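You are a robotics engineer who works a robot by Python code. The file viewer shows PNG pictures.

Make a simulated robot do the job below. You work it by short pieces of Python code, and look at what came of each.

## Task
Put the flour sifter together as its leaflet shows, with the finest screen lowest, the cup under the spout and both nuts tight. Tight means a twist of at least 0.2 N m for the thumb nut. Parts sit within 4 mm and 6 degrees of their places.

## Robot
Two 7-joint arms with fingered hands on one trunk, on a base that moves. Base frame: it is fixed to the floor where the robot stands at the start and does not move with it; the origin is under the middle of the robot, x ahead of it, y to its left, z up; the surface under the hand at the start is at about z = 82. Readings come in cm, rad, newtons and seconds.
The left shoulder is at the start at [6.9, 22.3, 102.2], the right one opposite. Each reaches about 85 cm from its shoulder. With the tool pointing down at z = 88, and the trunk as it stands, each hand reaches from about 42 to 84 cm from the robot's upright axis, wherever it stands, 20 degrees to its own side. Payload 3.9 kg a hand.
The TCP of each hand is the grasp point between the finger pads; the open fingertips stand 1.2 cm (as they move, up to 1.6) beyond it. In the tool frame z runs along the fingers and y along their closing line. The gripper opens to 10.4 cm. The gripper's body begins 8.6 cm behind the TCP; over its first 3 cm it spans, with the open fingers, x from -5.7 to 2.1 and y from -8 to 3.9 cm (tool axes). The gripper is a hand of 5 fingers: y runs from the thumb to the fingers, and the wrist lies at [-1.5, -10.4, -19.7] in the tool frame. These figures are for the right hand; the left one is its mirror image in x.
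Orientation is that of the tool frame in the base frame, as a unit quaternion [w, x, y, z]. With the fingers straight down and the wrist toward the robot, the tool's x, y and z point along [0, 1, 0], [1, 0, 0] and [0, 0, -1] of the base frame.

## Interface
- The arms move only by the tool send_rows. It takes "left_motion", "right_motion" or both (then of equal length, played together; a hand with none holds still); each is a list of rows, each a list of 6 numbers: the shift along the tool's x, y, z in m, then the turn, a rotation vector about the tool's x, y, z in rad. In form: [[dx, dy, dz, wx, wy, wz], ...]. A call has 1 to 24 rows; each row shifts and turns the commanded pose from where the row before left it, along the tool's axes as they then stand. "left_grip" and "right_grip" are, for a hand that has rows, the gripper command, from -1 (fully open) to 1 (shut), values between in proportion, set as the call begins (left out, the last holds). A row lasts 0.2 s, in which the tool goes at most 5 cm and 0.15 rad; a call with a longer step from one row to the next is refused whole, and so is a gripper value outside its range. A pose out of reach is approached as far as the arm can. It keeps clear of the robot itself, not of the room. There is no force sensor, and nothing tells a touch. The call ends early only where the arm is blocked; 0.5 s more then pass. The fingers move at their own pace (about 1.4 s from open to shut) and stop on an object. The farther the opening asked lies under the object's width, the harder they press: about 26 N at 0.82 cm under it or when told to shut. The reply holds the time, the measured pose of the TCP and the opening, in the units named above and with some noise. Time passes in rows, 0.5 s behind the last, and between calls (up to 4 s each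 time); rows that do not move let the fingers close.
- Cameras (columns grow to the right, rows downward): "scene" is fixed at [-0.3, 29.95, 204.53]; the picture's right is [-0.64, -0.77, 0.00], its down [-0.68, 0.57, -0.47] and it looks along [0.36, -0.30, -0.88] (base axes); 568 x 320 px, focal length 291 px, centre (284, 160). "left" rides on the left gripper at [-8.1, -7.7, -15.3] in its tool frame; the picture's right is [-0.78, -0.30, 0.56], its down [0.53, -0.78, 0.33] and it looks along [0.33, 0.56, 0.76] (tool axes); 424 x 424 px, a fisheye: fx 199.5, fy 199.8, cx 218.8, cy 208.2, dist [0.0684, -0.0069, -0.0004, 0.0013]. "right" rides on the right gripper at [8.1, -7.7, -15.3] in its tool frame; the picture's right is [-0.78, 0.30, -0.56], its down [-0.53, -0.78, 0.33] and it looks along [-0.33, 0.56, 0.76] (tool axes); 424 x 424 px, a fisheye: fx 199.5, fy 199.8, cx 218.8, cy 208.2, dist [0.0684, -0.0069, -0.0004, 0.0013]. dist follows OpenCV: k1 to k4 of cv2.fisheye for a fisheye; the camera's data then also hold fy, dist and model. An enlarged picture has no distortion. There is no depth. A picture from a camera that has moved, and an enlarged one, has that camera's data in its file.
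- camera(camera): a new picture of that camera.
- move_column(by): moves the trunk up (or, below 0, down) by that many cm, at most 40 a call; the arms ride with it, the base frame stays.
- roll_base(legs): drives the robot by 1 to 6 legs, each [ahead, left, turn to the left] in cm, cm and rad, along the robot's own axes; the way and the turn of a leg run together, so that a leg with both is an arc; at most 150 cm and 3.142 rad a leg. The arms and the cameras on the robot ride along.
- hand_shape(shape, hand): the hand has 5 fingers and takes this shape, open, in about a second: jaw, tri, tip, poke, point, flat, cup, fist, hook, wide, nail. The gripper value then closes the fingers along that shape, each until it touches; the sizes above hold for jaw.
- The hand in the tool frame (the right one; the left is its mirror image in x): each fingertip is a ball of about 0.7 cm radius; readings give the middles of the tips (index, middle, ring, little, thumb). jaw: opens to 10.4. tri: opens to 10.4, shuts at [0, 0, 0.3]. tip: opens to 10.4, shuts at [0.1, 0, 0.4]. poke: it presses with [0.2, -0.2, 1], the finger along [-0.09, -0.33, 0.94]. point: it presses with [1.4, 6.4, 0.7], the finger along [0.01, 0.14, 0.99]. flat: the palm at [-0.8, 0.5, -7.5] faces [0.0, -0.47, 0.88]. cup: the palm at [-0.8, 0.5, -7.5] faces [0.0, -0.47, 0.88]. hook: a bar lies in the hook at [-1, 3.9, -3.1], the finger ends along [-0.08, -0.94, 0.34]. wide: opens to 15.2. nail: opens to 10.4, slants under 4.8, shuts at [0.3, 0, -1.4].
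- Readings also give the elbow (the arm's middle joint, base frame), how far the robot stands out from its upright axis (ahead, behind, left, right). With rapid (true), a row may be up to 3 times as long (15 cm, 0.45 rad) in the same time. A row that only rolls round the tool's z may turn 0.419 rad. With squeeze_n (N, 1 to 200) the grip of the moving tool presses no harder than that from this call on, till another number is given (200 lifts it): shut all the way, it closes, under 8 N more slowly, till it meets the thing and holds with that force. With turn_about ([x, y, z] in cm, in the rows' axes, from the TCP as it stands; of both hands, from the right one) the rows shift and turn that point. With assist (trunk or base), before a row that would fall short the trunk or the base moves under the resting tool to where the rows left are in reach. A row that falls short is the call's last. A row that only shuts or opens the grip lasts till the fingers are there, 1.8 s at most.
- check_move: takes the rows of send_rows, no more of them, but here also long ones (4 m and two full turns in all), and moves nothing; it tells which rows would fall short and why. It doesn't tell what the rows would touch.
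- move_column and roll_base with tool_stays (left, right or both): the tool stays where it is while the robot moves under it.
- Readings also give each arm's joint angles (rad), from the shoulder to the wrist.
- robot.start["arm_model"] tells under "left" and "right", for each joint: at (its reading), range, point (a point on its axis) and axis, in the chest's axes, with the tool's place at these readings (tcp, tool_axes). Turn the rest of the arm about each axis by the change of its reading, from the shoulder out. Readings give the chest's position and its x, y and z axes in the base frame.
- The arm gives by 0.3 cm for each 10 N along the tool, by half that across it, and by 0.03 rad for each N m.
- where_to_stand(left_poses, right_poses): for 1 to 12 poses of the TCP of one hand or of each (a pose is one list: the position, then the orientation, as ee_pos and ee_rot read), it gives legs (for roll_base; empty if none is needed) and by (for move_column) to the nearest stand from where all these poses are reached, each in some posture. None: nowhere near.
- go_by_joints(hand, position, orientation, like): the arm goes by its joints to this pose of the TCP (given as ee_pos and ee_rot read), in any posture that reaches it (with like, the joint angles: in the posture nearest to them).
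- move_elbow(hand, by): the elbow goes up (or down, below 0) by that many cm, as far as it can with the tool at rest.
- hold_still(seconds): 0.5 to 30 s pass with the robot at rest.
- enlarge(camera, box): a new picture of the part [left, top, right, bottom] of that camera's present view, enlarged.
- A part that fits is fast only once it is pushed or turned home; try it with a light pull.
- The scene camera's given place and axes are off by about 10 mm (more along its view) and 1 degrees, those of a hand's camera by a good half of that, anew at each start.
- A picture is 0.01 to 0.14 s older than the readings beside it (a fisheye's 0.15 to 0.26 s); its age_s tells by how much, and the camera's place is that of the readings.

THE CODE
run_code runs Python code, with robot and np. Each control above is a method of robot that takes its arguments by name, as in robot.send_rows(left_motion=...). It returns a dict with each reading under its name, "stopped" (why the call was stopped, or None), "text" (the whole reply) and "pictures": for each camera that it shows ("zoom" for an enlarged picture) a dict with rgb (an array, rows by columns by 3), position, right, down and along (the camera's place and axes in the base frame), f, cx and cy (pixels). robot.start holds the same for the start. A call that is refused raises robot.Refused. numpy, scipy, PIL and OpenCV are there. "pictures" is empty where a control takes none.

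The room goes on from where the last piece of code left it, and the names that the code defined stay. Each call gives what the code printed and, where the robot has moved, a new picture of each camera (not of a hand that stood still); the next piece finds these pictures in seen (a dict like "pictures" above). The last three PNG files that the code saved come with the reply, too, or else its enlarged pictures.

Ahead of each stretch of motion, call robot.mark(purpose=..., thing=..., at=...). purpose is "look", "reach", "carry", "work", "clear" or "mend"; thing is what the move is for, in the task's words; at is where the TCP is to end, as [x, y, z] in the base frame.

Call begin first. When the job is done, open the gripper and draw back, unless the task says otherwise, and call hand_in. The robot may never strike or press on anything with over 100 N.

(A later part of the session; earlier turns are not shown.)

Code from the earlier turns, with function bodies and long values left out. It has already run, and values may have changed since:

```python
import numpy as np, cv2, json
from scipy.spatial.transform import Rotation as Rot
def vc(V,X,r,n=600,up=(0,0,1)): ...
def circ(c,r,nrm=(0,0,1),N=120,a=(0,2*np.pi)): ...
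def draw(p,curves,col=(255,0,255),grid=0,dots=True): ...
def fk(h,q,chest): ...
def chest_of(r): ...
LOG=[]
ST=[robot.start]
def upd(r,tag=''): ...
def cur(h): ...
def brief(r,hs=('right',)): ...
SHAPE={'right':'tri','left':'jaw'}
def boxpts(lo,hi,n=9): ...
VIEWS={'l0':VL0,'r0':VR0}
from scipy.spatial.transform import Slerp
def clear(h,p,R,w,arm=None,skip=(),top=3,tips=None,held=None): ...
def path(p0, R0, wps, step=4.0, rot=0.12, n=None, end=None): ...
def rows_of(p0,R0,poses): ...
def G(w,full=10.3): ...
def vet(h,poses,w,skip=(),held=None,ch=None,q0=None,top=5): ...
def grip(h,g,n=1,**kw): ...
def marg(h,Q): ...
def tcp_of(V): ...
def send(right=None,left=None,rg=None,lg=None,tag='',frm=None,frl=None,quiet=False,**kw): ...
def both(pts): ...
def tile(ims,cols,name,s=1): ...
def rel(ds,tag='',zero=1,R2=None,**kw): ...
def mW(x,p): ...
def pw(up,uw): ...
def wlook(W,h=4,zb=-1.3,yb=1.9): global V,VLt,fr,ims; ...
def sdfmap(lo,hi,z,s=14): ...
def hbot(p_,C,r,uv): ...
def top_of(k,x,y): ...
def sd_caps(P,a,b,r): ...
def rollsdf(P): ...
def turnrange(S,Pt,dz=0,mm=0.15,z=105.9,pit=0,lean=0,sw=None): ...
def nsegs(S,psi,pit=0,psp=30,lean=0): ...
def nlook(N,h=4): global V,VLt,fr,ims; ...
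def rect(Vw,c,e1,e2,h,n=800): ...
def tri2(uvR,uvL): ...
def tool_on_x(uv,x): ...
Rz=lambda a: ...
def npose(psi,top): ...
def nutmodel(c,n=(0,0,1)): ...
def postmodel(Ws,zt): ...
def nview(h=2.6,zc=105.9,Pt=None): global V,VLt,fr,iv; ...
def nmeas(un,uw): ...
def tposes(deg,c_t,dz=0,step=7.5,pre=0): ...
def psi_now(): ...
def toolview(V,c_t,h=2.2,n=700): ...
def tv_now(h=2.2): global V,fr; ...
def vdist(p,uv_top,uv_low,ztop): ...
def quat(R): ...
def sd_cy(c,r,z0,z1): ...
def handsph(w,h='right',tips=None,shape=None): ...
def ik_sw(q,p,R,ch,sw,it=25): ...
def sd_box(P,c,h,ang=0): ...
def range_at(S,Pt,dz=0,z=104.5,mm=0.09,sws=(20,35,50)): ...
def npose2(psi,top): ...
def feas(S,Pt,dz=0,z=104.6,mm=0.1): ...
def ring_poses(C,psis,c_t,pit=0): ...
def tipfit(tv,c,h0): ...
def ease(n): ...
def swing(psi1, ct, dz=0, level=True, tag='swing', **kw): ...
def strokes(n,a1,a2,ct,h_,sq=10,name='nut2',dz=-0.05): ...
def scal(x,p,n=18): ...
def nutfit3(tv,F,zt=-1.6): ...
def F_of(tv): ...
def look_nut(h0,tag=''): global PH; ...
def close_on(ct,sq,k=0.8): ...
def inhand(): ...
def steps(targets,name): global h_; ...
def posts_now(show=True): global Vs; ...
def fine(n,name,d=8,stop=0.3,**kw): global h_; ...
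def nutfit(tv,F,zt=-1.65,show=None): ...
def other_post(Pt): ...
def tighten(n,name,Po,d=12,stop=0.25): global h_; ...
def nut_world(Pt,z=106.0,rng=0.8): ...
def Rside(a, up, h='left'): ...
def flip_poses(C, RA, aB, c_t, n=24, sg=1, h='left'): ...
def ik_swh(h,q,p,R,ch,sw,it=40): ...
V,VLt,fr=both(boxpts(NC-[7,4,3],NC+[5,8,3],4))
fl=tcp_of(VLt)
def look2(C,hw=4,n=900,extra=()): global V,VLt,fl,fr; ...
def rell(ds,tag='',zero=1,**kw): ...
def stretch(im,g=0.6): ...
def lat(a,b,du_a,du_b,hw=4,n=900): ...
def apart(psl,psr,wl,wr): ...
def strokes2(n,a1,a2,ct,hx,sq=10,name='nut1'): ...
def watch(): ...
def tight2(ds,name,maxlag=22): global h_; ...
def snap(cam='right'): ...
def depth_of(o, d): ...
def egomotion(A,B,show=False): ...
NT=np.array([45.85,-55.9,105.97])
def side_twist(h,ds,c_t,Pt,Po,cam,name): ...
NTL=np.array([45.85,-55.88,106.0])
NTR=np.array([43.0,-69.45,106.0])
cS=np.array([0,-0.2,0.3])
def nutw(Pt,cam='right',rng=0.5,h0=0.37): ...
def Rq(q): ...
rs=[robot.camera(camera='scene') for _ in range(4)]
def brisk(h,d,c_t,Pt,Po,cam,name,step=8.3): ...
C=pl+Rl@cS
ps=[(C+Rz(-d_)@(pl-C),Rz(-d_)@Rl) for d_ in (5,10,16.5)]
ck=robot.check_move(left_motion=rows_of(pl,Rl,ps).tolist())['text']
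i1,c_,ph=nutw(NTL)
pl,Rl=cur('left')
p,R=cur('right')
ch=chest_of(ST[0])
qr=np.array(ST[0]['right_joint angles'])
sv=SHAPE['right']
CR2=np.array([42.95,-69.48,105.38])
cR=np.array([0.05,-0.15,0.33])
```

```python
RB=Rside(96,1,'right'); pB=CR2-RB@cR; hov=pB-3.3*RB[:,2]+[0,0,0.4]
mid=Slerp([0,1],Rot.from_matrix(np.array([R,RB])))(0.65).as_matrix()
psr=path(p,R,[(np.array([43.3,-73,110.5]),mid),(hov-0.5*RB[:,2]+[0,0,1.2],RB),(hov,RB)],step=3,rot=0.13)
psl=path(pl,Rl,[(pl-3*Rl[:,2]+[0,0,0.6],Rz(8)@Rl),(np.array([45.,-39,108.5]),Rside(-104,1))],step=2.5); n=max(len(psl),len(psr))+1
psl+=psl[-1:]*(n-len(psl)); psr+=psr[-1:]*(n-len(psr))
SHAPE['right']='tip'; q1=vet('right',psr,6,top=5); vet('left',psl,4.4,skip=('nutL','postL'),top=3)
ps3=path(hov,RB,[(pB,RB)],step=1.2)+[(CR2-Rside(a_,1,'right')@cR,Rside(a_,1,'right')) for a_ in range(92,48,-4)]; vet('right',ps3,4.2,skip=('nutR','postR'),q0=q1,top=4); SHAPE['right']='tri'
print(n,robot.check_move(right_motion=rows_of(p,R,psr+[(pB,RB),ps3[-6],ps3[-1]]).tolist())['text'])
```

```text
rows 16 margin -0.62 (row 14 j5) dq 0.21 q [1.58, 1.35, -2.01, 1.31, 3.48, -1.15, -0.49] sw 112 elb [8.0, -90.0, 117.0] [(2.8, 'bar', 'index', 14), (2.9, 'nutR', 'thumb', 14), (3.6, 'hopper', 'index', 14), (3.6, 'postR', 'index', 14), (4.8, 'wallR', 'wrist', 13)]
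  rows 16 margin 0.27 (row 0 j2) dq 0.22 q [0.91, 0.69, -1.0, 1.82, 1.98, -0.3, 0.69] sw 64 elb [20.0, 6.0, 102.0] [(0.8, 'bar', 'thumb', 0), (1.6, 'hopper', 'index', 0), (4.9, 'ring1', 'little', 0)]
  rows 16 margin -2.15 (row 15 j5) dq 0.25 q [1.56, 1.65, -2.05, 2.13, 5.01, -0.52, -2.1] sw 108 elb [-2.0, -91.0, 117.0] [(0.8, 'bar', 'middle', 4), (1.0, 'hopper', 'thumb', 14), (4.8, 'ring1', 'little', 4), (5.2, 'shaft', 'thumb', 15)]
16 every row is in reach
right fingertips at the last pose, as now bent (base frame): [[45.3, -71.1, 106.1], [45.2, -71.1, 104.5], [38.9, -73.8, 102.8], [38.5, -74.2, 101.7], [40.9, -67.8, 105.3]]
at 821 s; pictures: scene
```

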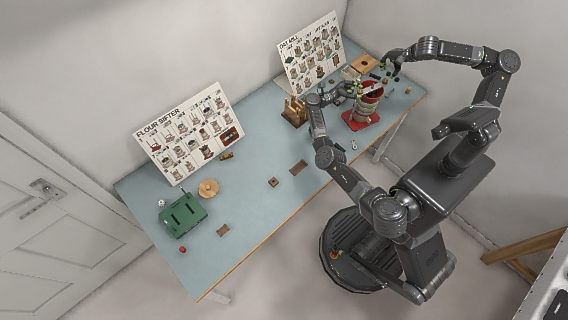

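```python
SHAPE['right']='tip'
for pre,sw in ((hov-2*RB[:,2]+[0,0,4],40),(hov-1*RB[:,2]+[0,0,6],40),(hov-2*RB[:,2]+[0,0,4],55)):
    qt=ik_swh('right',[0.3,0.75,0.25,1.4,2.1,-1.3,0.35],pre,RB,ch,sw); print(np.round(pre,1),sw,np.round(qt,2))
    for f in np.linspace(0,1,9):
        q=qr+(qt-qr)*f; t_,R_,Ps,_=fk('right',q,ch); print('   ',np.round(t_,1),np.round(Ps[3]),clear('right',t_,R_,9.5,Ps,top=2))
SHAPE['right']='tri'
```

```text
[ 43.7 -75.1 109.7] 40 [ 0.43  0.89  0.19  1.28  2.24 -1.41  0.33]
    [ 42.3 -66.9 113.2] [ 11. -88. 127.] [(7.0, 'nutR', 'index'), (7.0, 'postR', 'index')]
    [ 43.2 -63.6 113.1] [ 13. -87. 125.] [(5.6, 'shaft', 'index'), (7.6, 'bar', 'index')]
    [ 43.8 -60.7 113.1] [ 15. -87. 122.] [(5.9, 'shaft', 'index'), (6.6, 'nutL', 'index')]
    [ 44.2 -58.8 113.3] [ 17. -86. 119.] [(5.9, 'nutL', 'index'), (5.9, 'postL', 'index')]
    [ 44.6 -58.2 113.7] [ 17. -86. 115.] [(5.7, 'shaft', 'little'), (6.2, 'nutL', 'index')]
    [ 45.1 -59.5 113.8] [ 17. -85. 111.] [(5.1, 'shaft', 'little'), (6.8, 'nutL', 'index')]
    [ 45.4 -62.8 113.4] [ 15. -85. 107.] [(5.1, 'nutR', 'little'), (5.2, 'postR', 'little')]
    [ 45.2 -68.1 112. ] [ 12. -84. 103.] [(3.2, 'nutR', 'little'), (3.5, 'postR', 'little')]
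    [ 43.7 -75.1 109.7] [  9. -84. 100.] [(3.3, 'wallR', 'wrist'), (5.9, 'hopper', 'index')]
[ 43.6 -74.1 111.7] 40 [ 0.43  0.9   0.19  1.34  2.24 -1.37  0.39]
    [ 42.3 -66.9 113.2] [ 11. -88. 127.] [(7.0, 'nutR', 'index'), (7.0, 'postR', 'index')]
    [ 43.1 -63.4 113.1] [ 13. -87. 125.] [(5.5, 'shaft', 'index'), (7.5, 'bar', 'index')]
    [ 43.6 -60.3 113.2] [ 15. -87. 122.] [(6.0, 'shaft', 'index'), (6.4, 'nutL', 'index')]
    [ 43.9 -58.2 113.5] [ 17. -86. 119.] [(5.9, 'nutL', 'index'), (5.9, 'postL', 'index')]
    [ 44.2 -57.6 114.1] [ 17. -86. 115.] [(6.0, 'shaft', 'little'), (6.4, 'postL', 'index')]
    [ 44.6 -58.7 114.5] [ 17. -85. 111.] [(5.4, 'shaft', 'little'), (7.2, 'postL', 'index')]
    [ 45.  -61.9 114.4] [ 15. -85. 107.] [(5.4, 'shaft', 'little'), (6.0, 'nutR', 'little')]
    [ 44.9 -67.1 113.6] [ 12. -85. 103.] [(3.9, 'nutR', 'little'), (3.9, 'postR', 'little')]
    [ 43.6 -74.1 111.7] [  9. -84. 100.] [(4.3, 'wallR', 'wrist'), (6.1, 'nutR', 'ring')]
[ 43.7 -75.1 109.7] 55 [ 0.4   1.04 -0.01  1.28  2.48 -1.29  0.21]
    [ 42.3 -66.9 113.2] [ 11. -88. 127.] [(7.0, 'nutR', 'index'), (7.0, 'postR', 'index')]
    [ 42.7 -63.9 111.9] [ 13. -87. 125.] [(4.3, 'shaft', 'index'), (6.2, 'bar', 'index')]
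    [ 42.8 -61.4 111.2] [ 14. -87. 122.] [(3.6, 'shaft', 'index'), (4.9, 'bar', 'index')]
    [ 43.  -59.8 111. ] [ 15. -87. 119.] [(3.3, 'nutL', 'index'), (3.5, 'postL', 'index')]
    [ 43.3 -59.4 111.1] [ 15. -87. 115.] [(2.9, 'shaft', 'little'), (3.2, 'nutL', 'index')]
    [ 43.8 -60.6 111.3] [ 14. -87. 112.] [(2.7, 'shaft', 'little'), (4.1, 'nutL', 'index')]
    [ 44.3 -63.7 111.3] [ 13. -87. 108.] [(2.4, 'nutR', 'little'), (2.5, 'postR', 'little')]
    [ 44.4 -68.5 110.8] [ 10. -87. 105.] [(2.2, 'nutR', 'little'), (2.7, 'bar', 'little')]
    [ 43.7 -75.1 109.7] [  7. -87. 103.] [(3.3, 'wallR', 'wrist'), (5.9, 'hopper', 'index')]
at 821 s; pictures: none, as the robot has not moved
```

```python
r=upd(robot.hand_shape(shape='tip',hand='right'),'tip'); SHAPE['right']='tip'
robot.mark(purpose='reach',thing='thumb nut',at=np.round(pB,1).tolist())
pl,Rl=cur('left'); p,R=cur('right')
Sl=Slerp([0,1],Rot.from_matrix(np.array([R,RB]))); mid=Sl(0.62).as_matrix()
psr=path(p,R,[(np.array([43.3,-72.5,110.8]),mid)],step=3,rot=0.125)
psl=path(pl,Rl,[(pl-3*Rl[:,2]+[0,0,0.6],Rz(8)@Rl),(np.array([45.,-39,108.5]),Rside(-104,1))],step=2.5); n=max(len(psl),len(psr))
psl+=psl[-1:]*(n-len(psl)); psr+=psr[-1:]*(n-len(psr))
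vet('right',psr,9.5,top=3)
r=send(right=psr,left=psl,frm=(p,R),frl=(pl,Rl),rg=G(4.5),tag='to nut2 side')
r=upd(robot.move_elbow(hand='right',by=-20),'elbow down'); brief(r,['right'])
p,R=cur('right'); psr=path(p,R,[(hov-0.5*RB[:,2]+[0,0,1.2],RB),(hov,RB)],step=3,rot=0.13); q1=vet('right',psr,4.5,top=4); vet('right',ps3,4.2,skip=('nutR','postR'),q0=q1,top=4)
```

```text
rows 10 margin 0.41 (row 9 j5) dq 0.18 q [2.02, 1.5, -1.92, 1.61, 2.46, -0.91, 0.2] sw 89 elb [3.0, -91.0, 119.0] [(5.8, 'nutR', 'index', 6), (6.0, 'postR', 'index', 5), (6.1, 'hopper', 'index', 9)]
t 825.0 stopped None base [-2.49, -36.32, 0.001] chest [-4.73, -36.25, 118.17]
  right [43.26, -72.42, 110.7] [-0.349, 0.632, 0.617, 0.313] w 4.54 q [1.96, 1.5, -1.85, 1.62, 2.45, -0.92, 0.21] elb [3.14, -90.98, 118.95] sw 88
  left [44.97, -38.96, 108.51] [0.438, 0.558, 0.434, -0.556] w 4.37 q [0.93, 0.7, -1.03, 1.82, 2.07, -0.28, 0.62] elb [20.3, 6.2, 102.51] sw 66
  err right [-0.04  0.08 -0.1 ] [-0.05 -0.05  0.31]
  err left [-0.03  0.04  0.01] [-0.16 -0.33  0.11]
t 828.3 stopped None base [-2.49, -36.32, 0.001] chest [-4.75, -36.26, 118.22]
  right [43.4, -72.56, 110.72] [-0.349, 0.633, 0.616, 0.313] w 4.54 q [0.52, 1.0, 0.16, 1.61, 1.76, -1.44, 0.53] elb [8.72, -86.22, 103.78] sw 42
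  rows 8 margin 0.52 (row 6 j6) dq 0.06 q [0.39, 0.71, 0.32, 1.31, 2.06, -1.48, 0.33] sw 29 elb [9.0, -80.0, 96.0] [(2.3, 'bar', 'index', 7), (2.4, 'nutR', 'thumb', 7), (3.1, 'postR', 'index', 7), (3.5, 'hopper', 'index', 7)]
  rows 16 margin 0.39 (row 15 j4) dq 0.14 q [-0.11, 0.45, 0.5, 2.12, 1.27, -0.7, 0.99] sw 29 elb [-3.0, -73.0, 89.0] [(0.8, 'bar', 'middle', 4), (1.0, 'hopper', 'thumb', 14), (4.8, 'ring1', 'little', 4), (5.2, 'shaft', 'thumb', 15)]
at 828 s; pictures: scene, right, left
```

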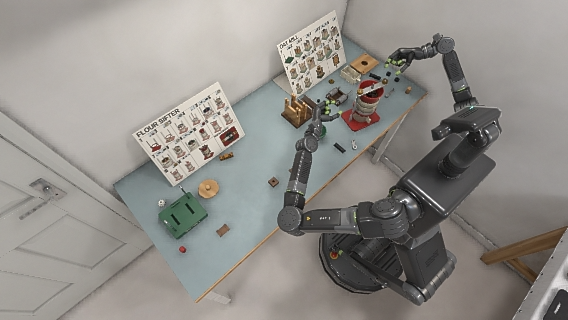

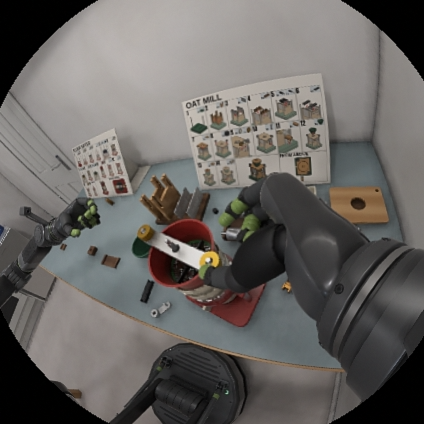

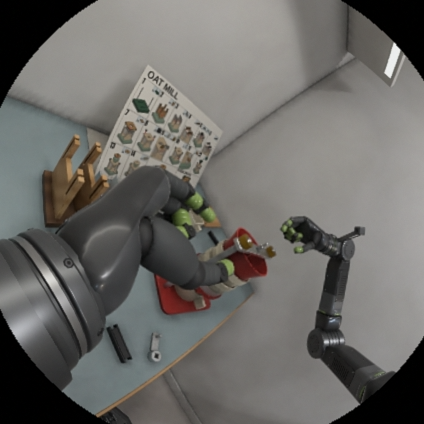

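```python
r=send(right=psr+psr[-1:],frm=(p,R),tag='nut2 side hover')
def look3(C,hw=4,n=900,extra=(),h='right'):
    global V,VLt,fr,fl
    V,VLt,fr=both(boxpts(C-[hw+1,hw+1,hw],C+[hw+1,hw+1,hw],4)); fl=tcp_of(VLt); F=fr if h=='right' else fl
    tips=np.array(ST[0][h+'_fingertips'])[[0,4]]@F[1].T+F[0]
    cv_=[tips]+list(extra); a=vc(V,C,hw,n); b=vc(VLt,C,hw,n)
    tile([draw(a,cv_,grid=50),draw(b,cv_,grid=50)],2,'a.png'); print('tips',np.round(tips,2).tolist()); return a,b
NTR=np.array([42.95,-69.48,106.0])
a,b=look3(CR2+[0,-1,0],hw=4.5,extra=[circ(NTR,1.3)]); nut_world(NTR)
```

```text
t 830.3 stopped None base [-2.49, -36.32, 0.001] chest [-4.74, -36.24, 118.21]
  right [43.34, -72.78, 105.72] [0.525, -0.472, -0.525, -0.475] w 4.54 q [0.38, 0.7, 0.33, 1.33, 2.06, -1.47, 0.34] elb [8.68, -80.32, 95.82] sw 29
  err right [-0.14  0.29 -0.01] [ 0.18 -0.16 -0.09]
tips [[46.35, -71.93, 105.66], [40.33, -72.71, 105.66]]
[ 42.85 -69.17 105.88] phase 18.6 tip 0.177
at 830 s; pictures: scene, right, a.png
```

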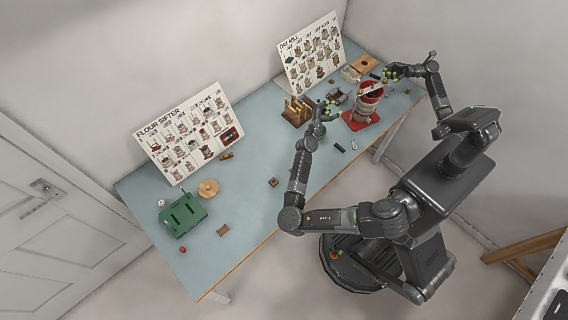

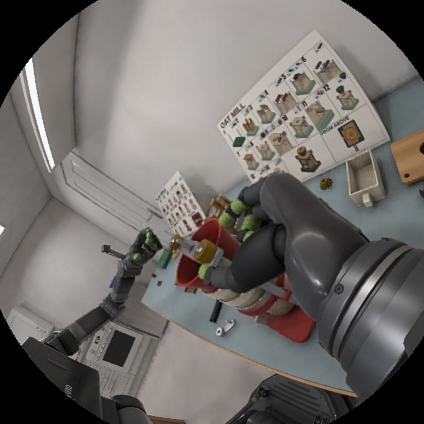

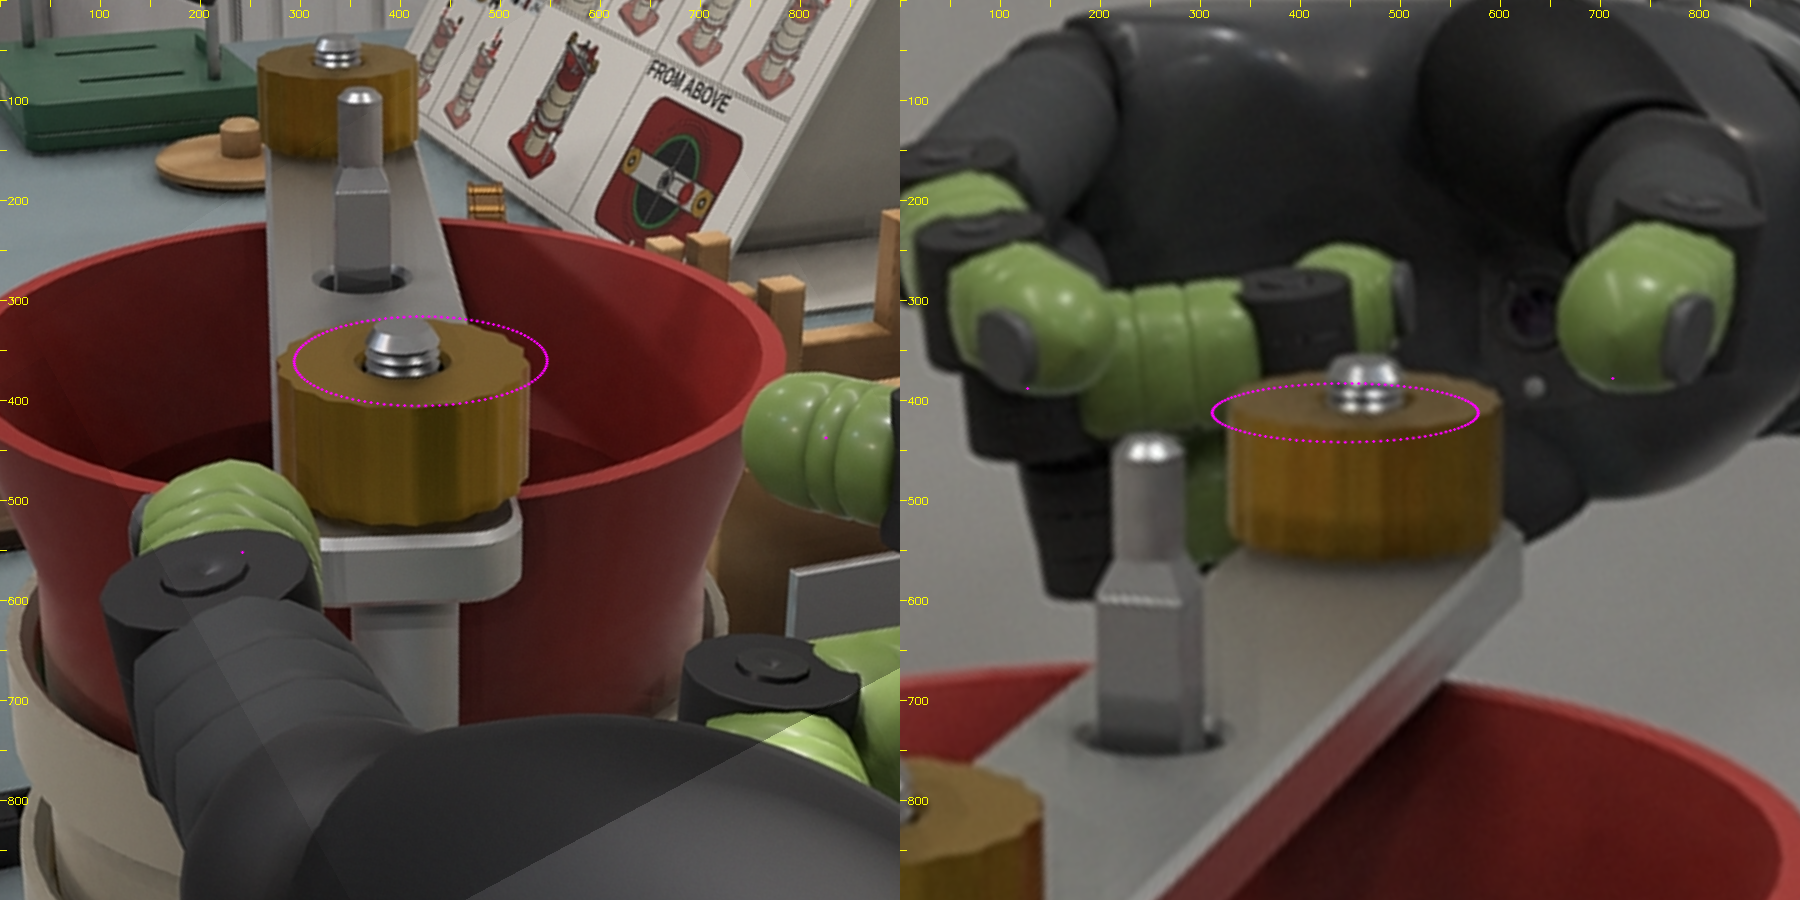

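```python
d=np.array([-0.42,3.12,-0.33])
r=rel([d*f for f in (0.15,0.45,0.75,0.93,1)],'right at nut2',zero=2)
a,b=look3(CR2+[0,0.3,0],hw=4,extra=[circ(np.array([42.85,-69.17,105.88]),1.3)]); nut_world(np.array([42.85,-69.17,105.88]),z=105.88)
```

```text
t 831.7 stopped None base [-2.49, -36.32, 0.001] chest [-4.74, -36.23, 118.21]
  right [43.01, -69.85, 105.3] [0.526, -0.472, -0.525, -0.473] w 4.54 q [0.33, 0.67, 0.33, 1.44, 2.03, -1.41, 0.38] elb [7.88, -79.22, 94.74] sw 29
  err right [ 0.09 -0.19 -0.09] [-0.07  0.17  0.17]
[[-0.03, 2.97, 0.46], [-0.78, -0.42, -4.68], [-2.47, -0.67, -5.51], [-3.56, -0.81, -6.23], [-0.02, -3.1, 0.3]]
tips [[46.09, -69.13, 105.33], [40.07, -69.92, 105.34]]
[ 42.98 -69.31 106.07] phase 18.7 tip 0.377
at 832 s; pictures: scene, right, a.png
```

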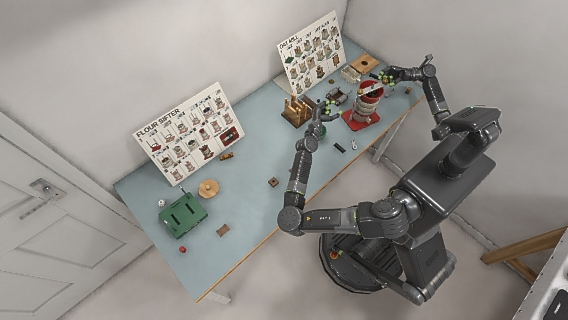

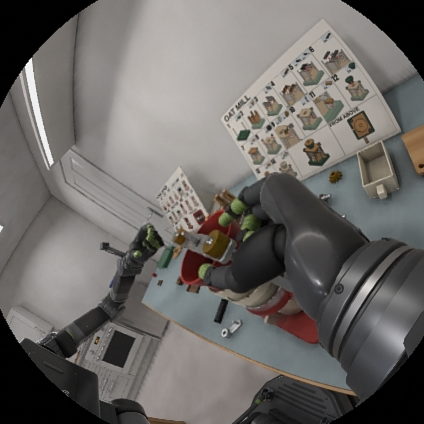

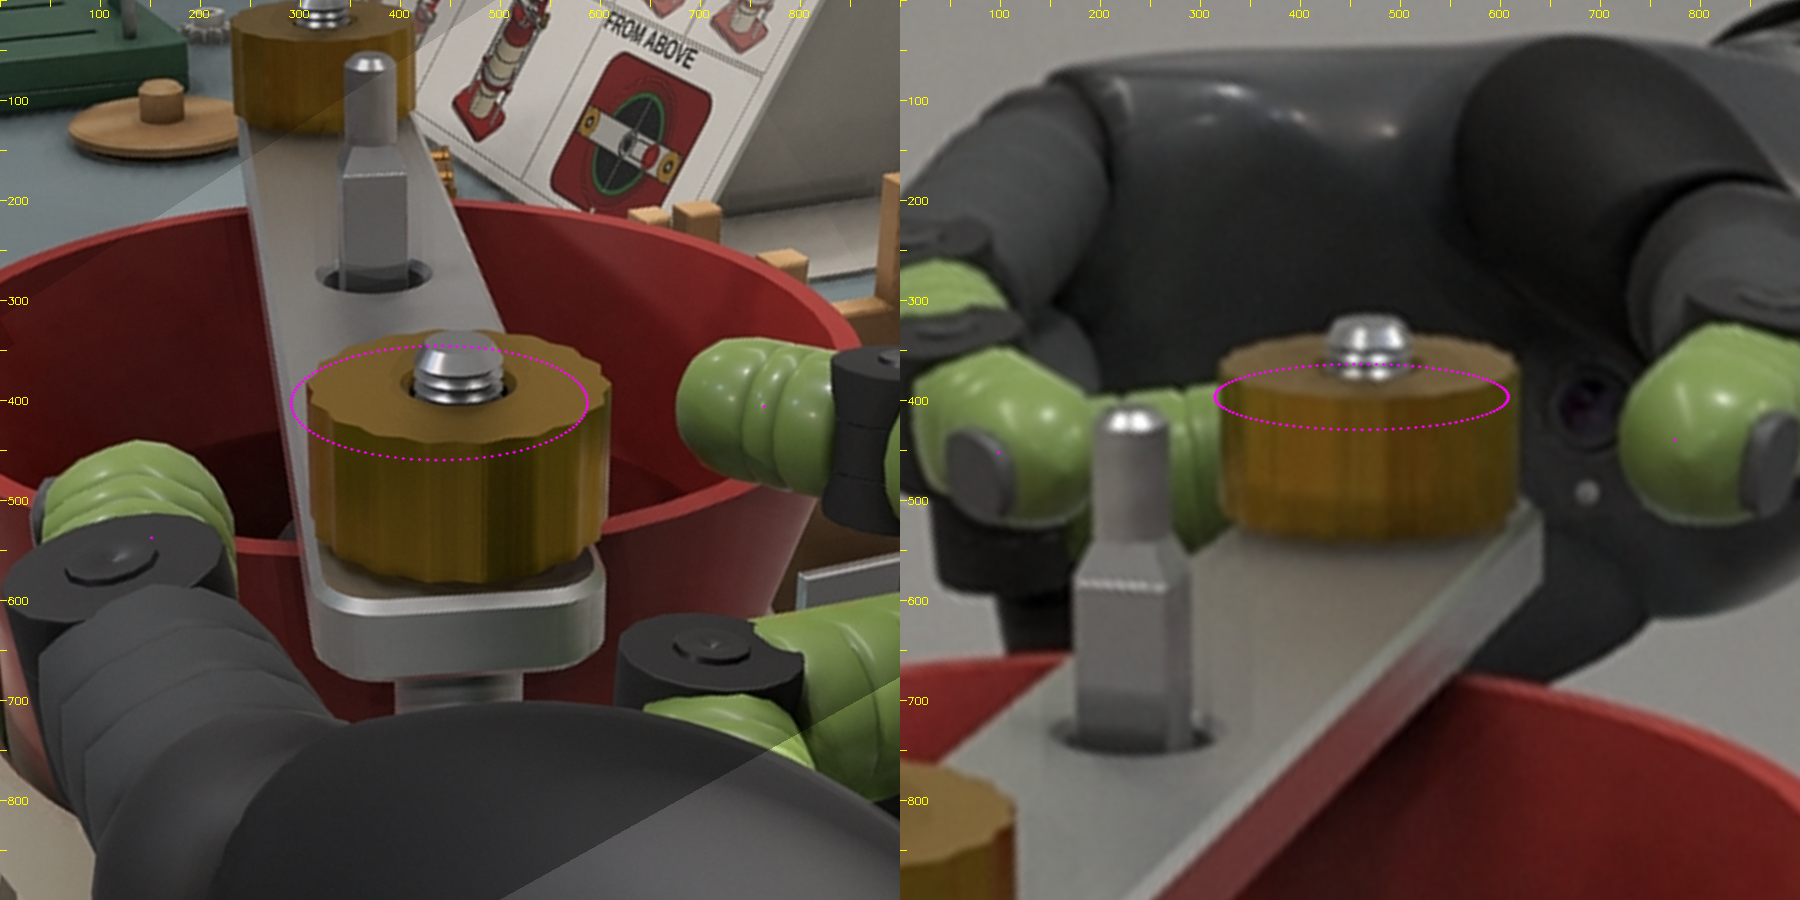

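```python
robot.mark(purpose='work',thing='thumb nut',at=[42.95,-69.6,105.35])
r=upd(robot.send_rows(right_motion=[[0.0005,0,0.0025,0,0,0]]+[[0]*6]*5,right_grip=float(G(1.1)),squeeze_n=24),'grip trim'); print(r['right_width'],r['right_fingertips'],r['right_ee_pos'])
NR2=np.array([42.98,-69.31,106.05])
a,b=look3(CR2+[0,0.3,0],hw=4,extra=[circ(NR2,1.3)]); im,Cw=nut_world(NR2,z=106.05); p,R=cur('right'); print((Cw-[0,0,0.63]-fr[0])@fr[1]); print(nutw(NR2)[1:])
```

```text
1.96 [[0.2, 1.55, 0.41], [-0.82, -0.27, -5.67], [-2.5, -0.6, -6.43], [-3.67, -0.72, -6.94], [-0.03, -1.65, 0.16]] [42.91, -69.36, 105.52]
tips [[44.46, -68.68, 105.75], [41.31, -69.27, 105.52]]
[ 42.88 -69.23 106.13] phase 18.6 tip 0.365
[-0.04572125 -0.08319903  0.03542274]
(array([ 42.94900423, -69.04020019, 106.05      ]), np.float64(18.651169014001365))
at 833 s; pictures: scene, right, a.png
```

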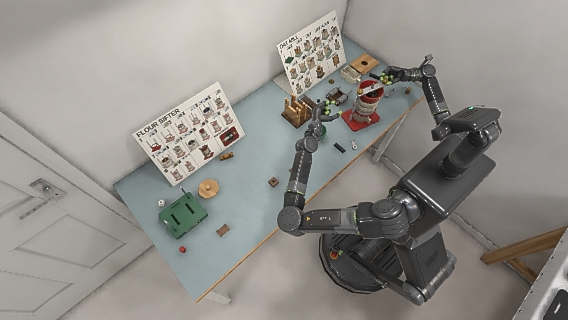

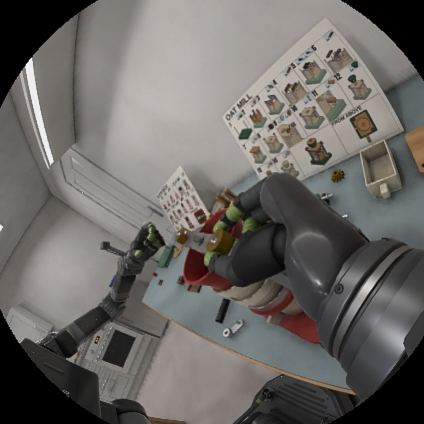

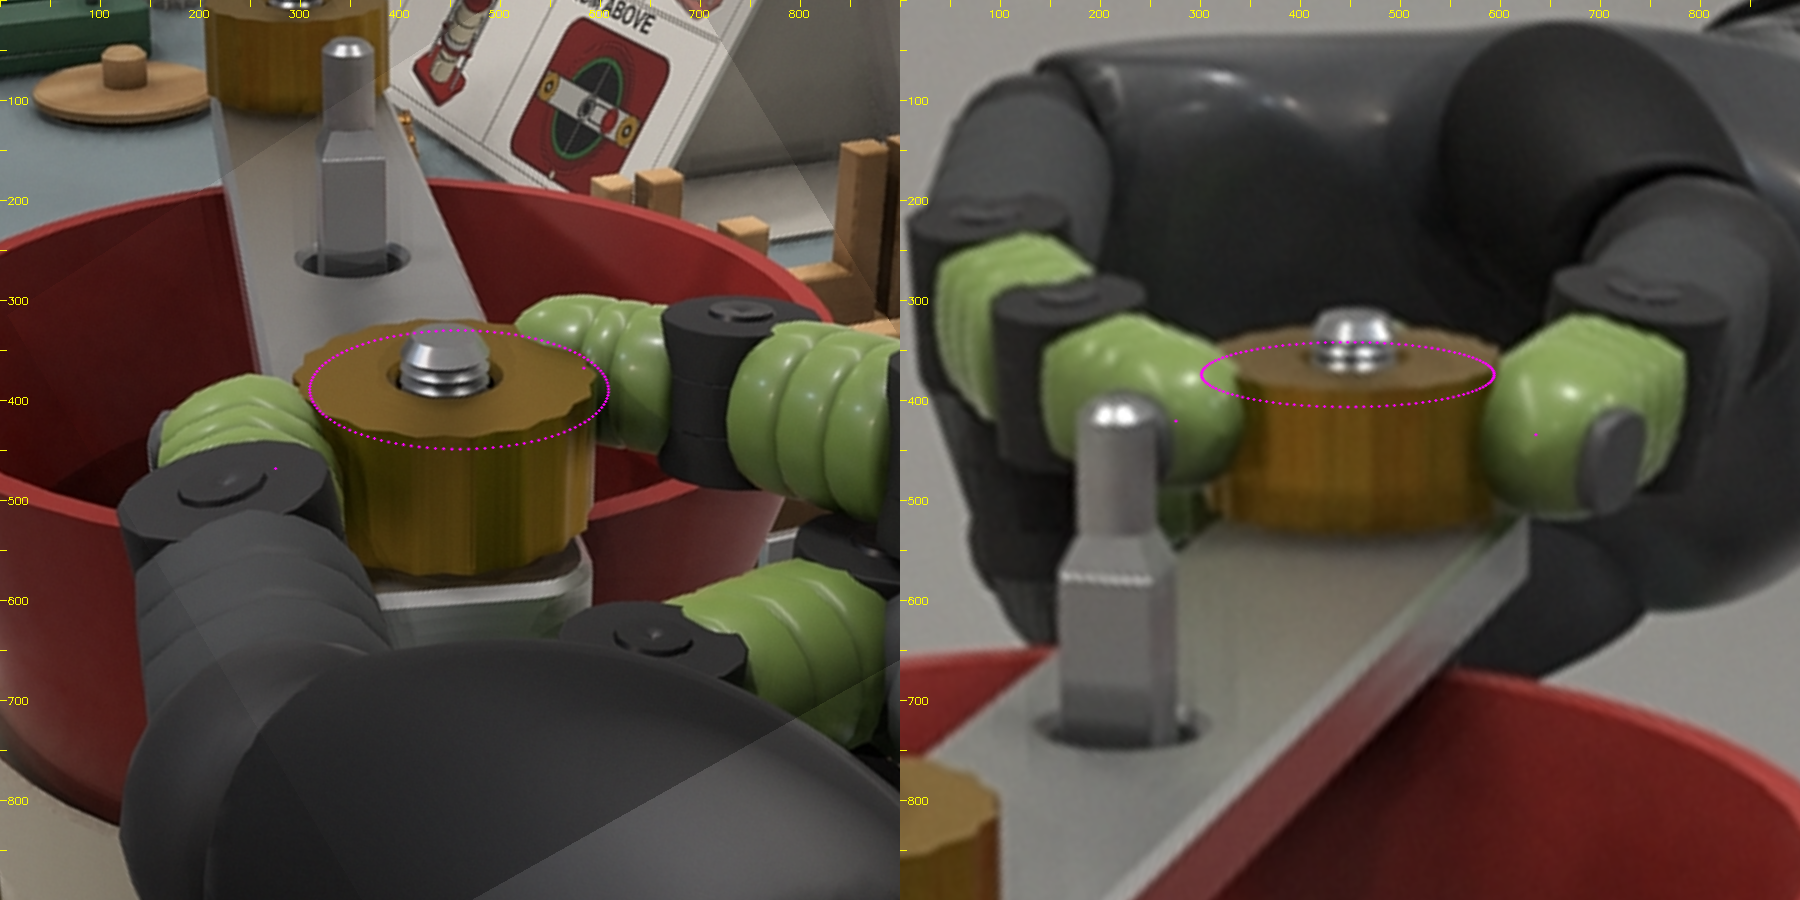

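```python
cS2=np.array([0,-0.08,0.12]); W0=watch(); PH2=[18.6]; TOT=[0]; o=[]
def twist2(ds):
    for d in ds:
        p,R=cur('right'); C=p+R@cS2; m=int(np.ceil(d/5)); ps=[(C+Rz(-d*f)@(p-C),Rz(-d*f)@R) for f in list(np.arange(1,m+1)/m)+[1,1]]
        r=send(right=ps,frm=(p,R),tag='nut2 side twist',quiet=True)
        im,Cw=nut_world(NR2,z=106.05); i2,c_,ph=nutw(Cw); o.append(i2); t=(PH2[0]-ph+3)%20-3; PH2[0]=ph; TOT[0]+=t
        F=tcp_of(VIEWS['tmp2']); ctl=(Cw-[0,0,0.63]-F[0])@F[1]
        print('   nut turned %.1f of %d (all %.1f)'%(t,d,TOT[0]),'in tool',np.round(ctl,2),r['right_width'],r['right_fingertips'][0],r['right_fingertips'][4])
        if r['stopped'] or np.linalg.norm(ctl-cS2)>0.6 or r['right_width']<1.55: break
    W=watch(); tile([cv2.resize(i,(600,600),interpolation=cv2.INTER_AREA) for i in (o*3)[-3:]]+[W0,W,cv2.absdiff(W,W0)],3,'a.png')
twist2([14,14])
```

```text
err right [-0.03  0.23  0.07] [-0.17 -0.04  0.3 ]
[ 43.   -69.25 106.11] phase 18.4 tip 0.363
   nut turned 0.6 of 14 (all 0.6) in tool [-0.15  0.03 -0.25] 1.88 [0.0, 1.5, 0.32] [0.06, -1.64, 0.23]
  err right [ 0.26  0.17 -0.02] [-0.17  0.25  0.25]
[ 42.84 -69.57 106.18] phase 18.4 tip 0.361
   nut turned -0.3 of 14 (all 0.3) in tool [-0.05 -0.02 -0.72] 1.86 [0.1, 1.4, 0.26] [0.18, -1.43, 0.25]
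at 836 s; pictures: scene, right, a.png
```

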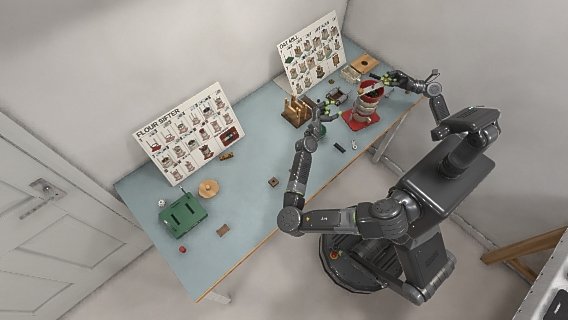

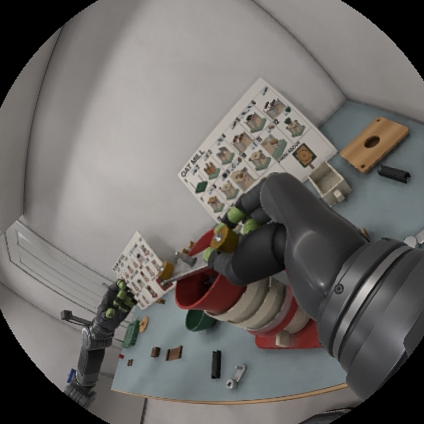

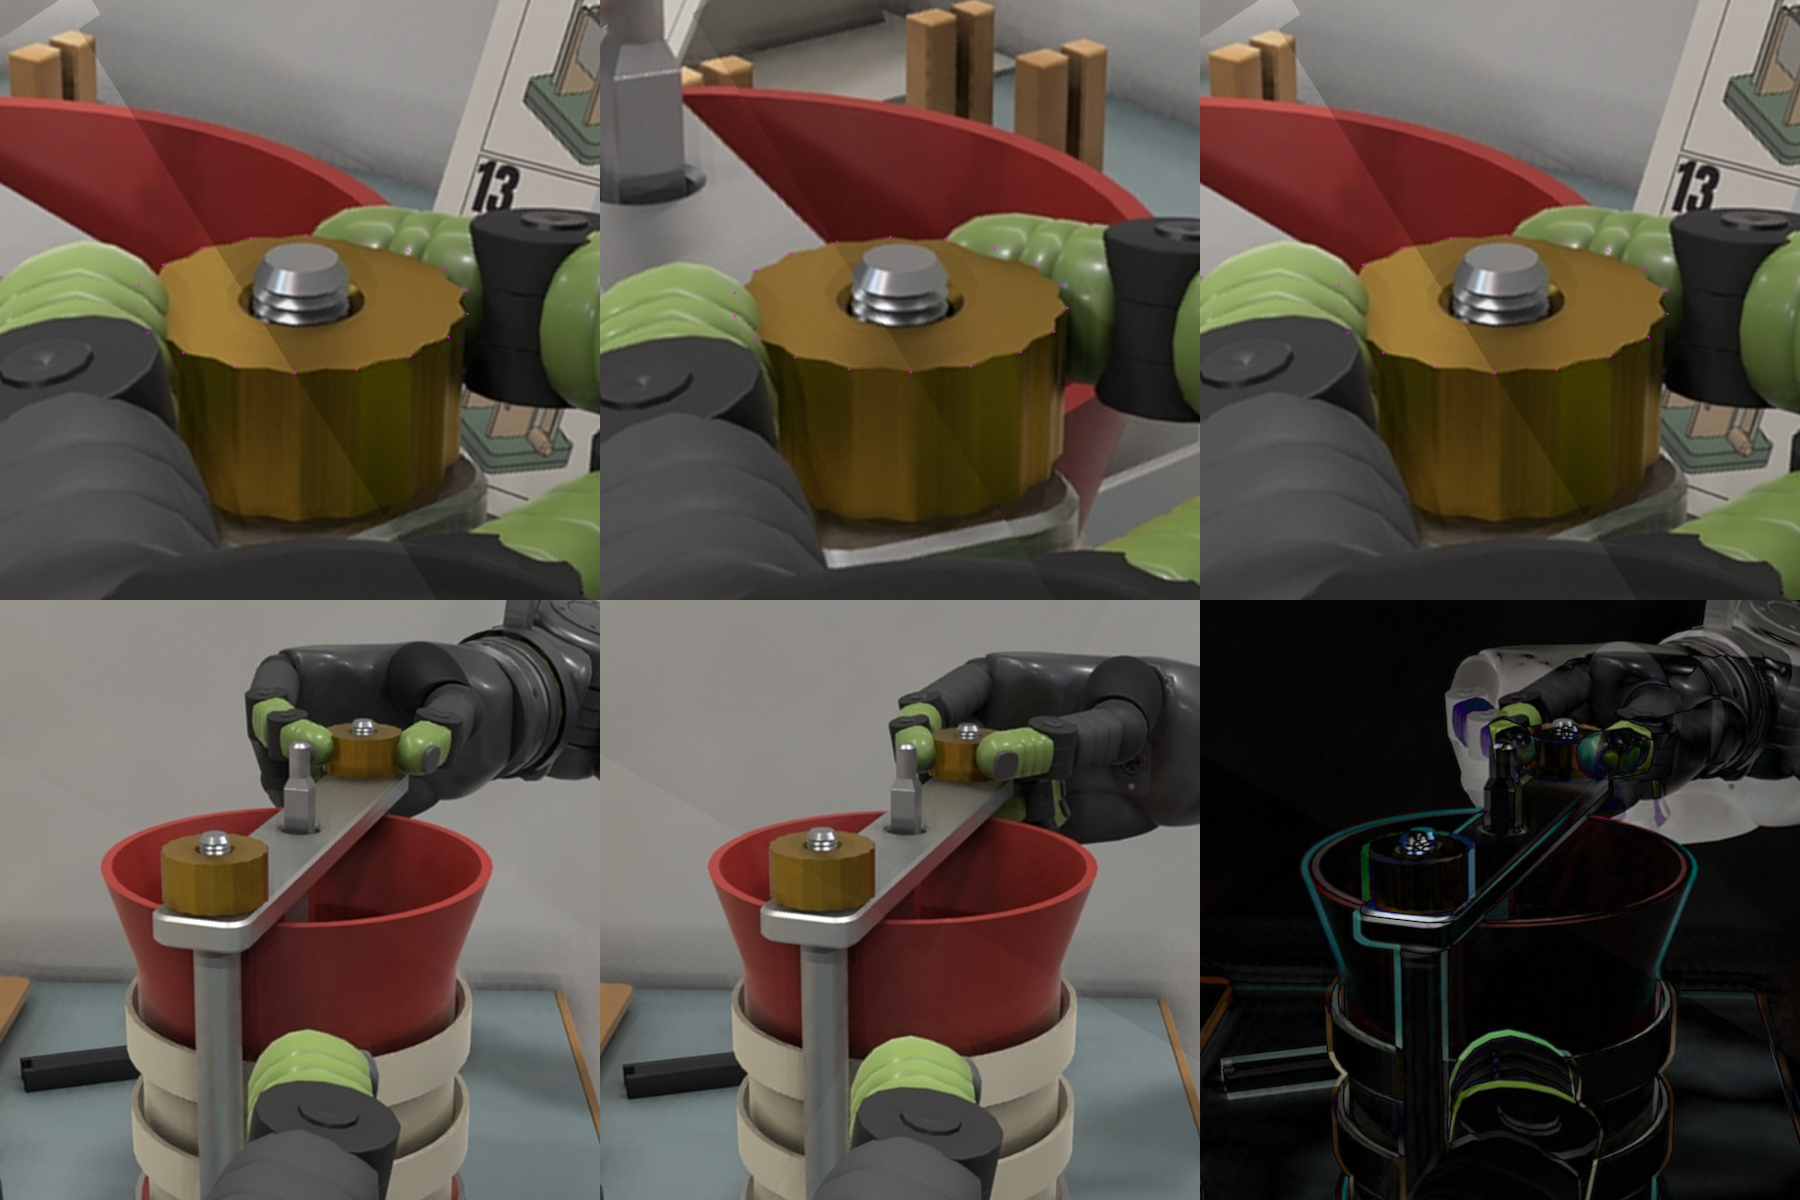

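```python
r=grip('right',G(3.2))
im,Cw=nut_world(NR2,z=106.05); F=tcp_of(VIEWS['tmp2']); ctl=(Cw-[0,0,0.63]-F[0])@F[1]; print('in tool',np.round(ctl,2))
a,b=look3(CR2+[0,0.3,0],hw=4,extra=[circ(Cw,1.3)])
```

```text
grip t 837.9 None w 3.44 [[-0.05, 2.42, 0.38], [-0.88, -0.41, -4.68], [-2.51, -0.7, -5.68], [-3.74, -0.78, -6.19], [0.04, -2.58, 0.34]]
[ 43.08 -69.37 106.09] phase 18.5 tip 0.377
in tool [-0.03 -0.1   0.26]
tips [[45.47, -70.22, 105.43], [40.82, -68.36, 105.53]]
at 838 s; pictures: scene, right, a.png
```

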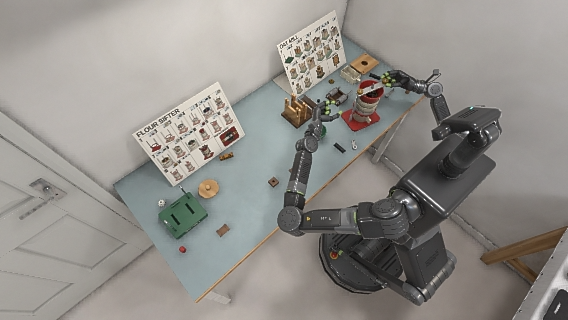

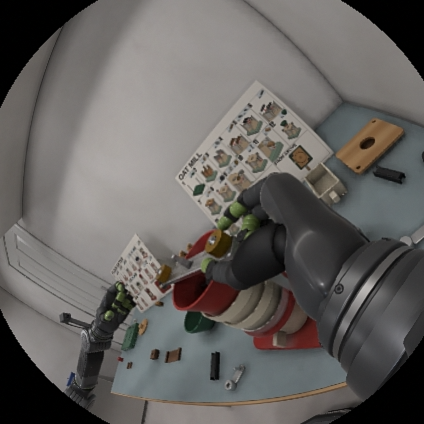

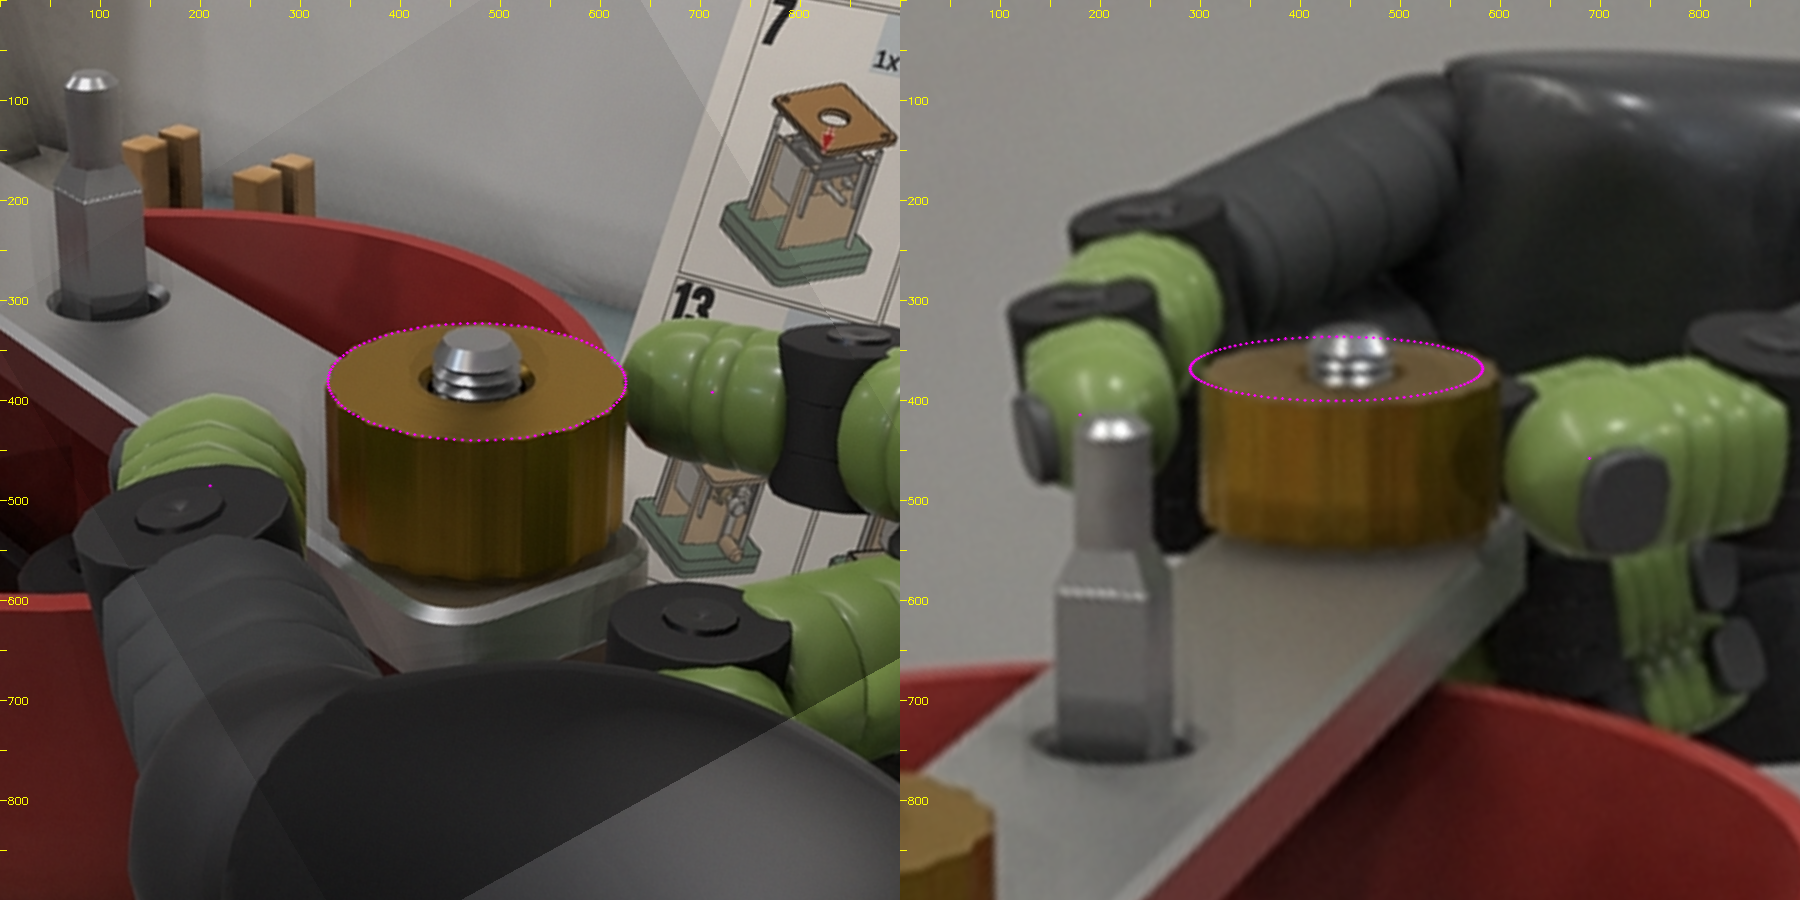

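```python
r=upd(robot.send_rows(right_motion=[[-0.0005,-0.0005,-0.0024,0,0,0]]+[[0]*6]*3,right_grip=float(G(1.1)),squeeze_n=24),'grip trim'); print(r['right_width'],r['right_fingertips'],r['right_ee_pos'])
im,Cw=nut_world(NR2,z=106.05); F=tcp_of(VIEWS['tmp2']); ctl=(Cw-[0,0,0.63]-F[0])@F[1]; print('in tool',np.round(ctl,2))
cS2=np.array([0,-0.1,0.45]); o=[]; PH2[0]=nutw(Cw)[2]; W0=watch()
if r['right_width']>1.7 and abs(ctl[2]-0.45)<0.4: twist2([12,12])
```

```text
2.45 [[0.2, 1.71, 0.32], [-0.83, -0.41, -5.5], [-2.54, -0.65, -6.15], [-3.56, -0.8, -6.82], [0.0, -1.96, 0.23]] [42.81, -69.85, 105.49]
[ 42.95 -69.34 106.16] phase 18.7 tip 0.366
in tool [ 0.07 -0.13  0.35]
  err right [-0.1  -0.01  0.11] [ 0.45 -0.41  0.32]
[ 43.06 -69.25 106.07] phase 18.5 tip 0.368
   nut turned 0.3 of 12 (all 0.6) in tool [-0.06  0.    0.55] 2.13 [-0.04, 1.72, 0.36] [-0.02, -1.71, 0.18]
  err right [-0.02  0.14 -0.04] [-0.21 -0.07  0.11]
[ 43.1  -69.22 106.11] phase 18.2 tip 0.370
   nut turned 0.4 of 12 (all 1.0) in tool [-0.04  0.01  0.55] 2.1 [-0.04, 1.8, 0.39] [0.11, -1.68, 0.2]
at 842 s; pictures: scene, right, a.png
```

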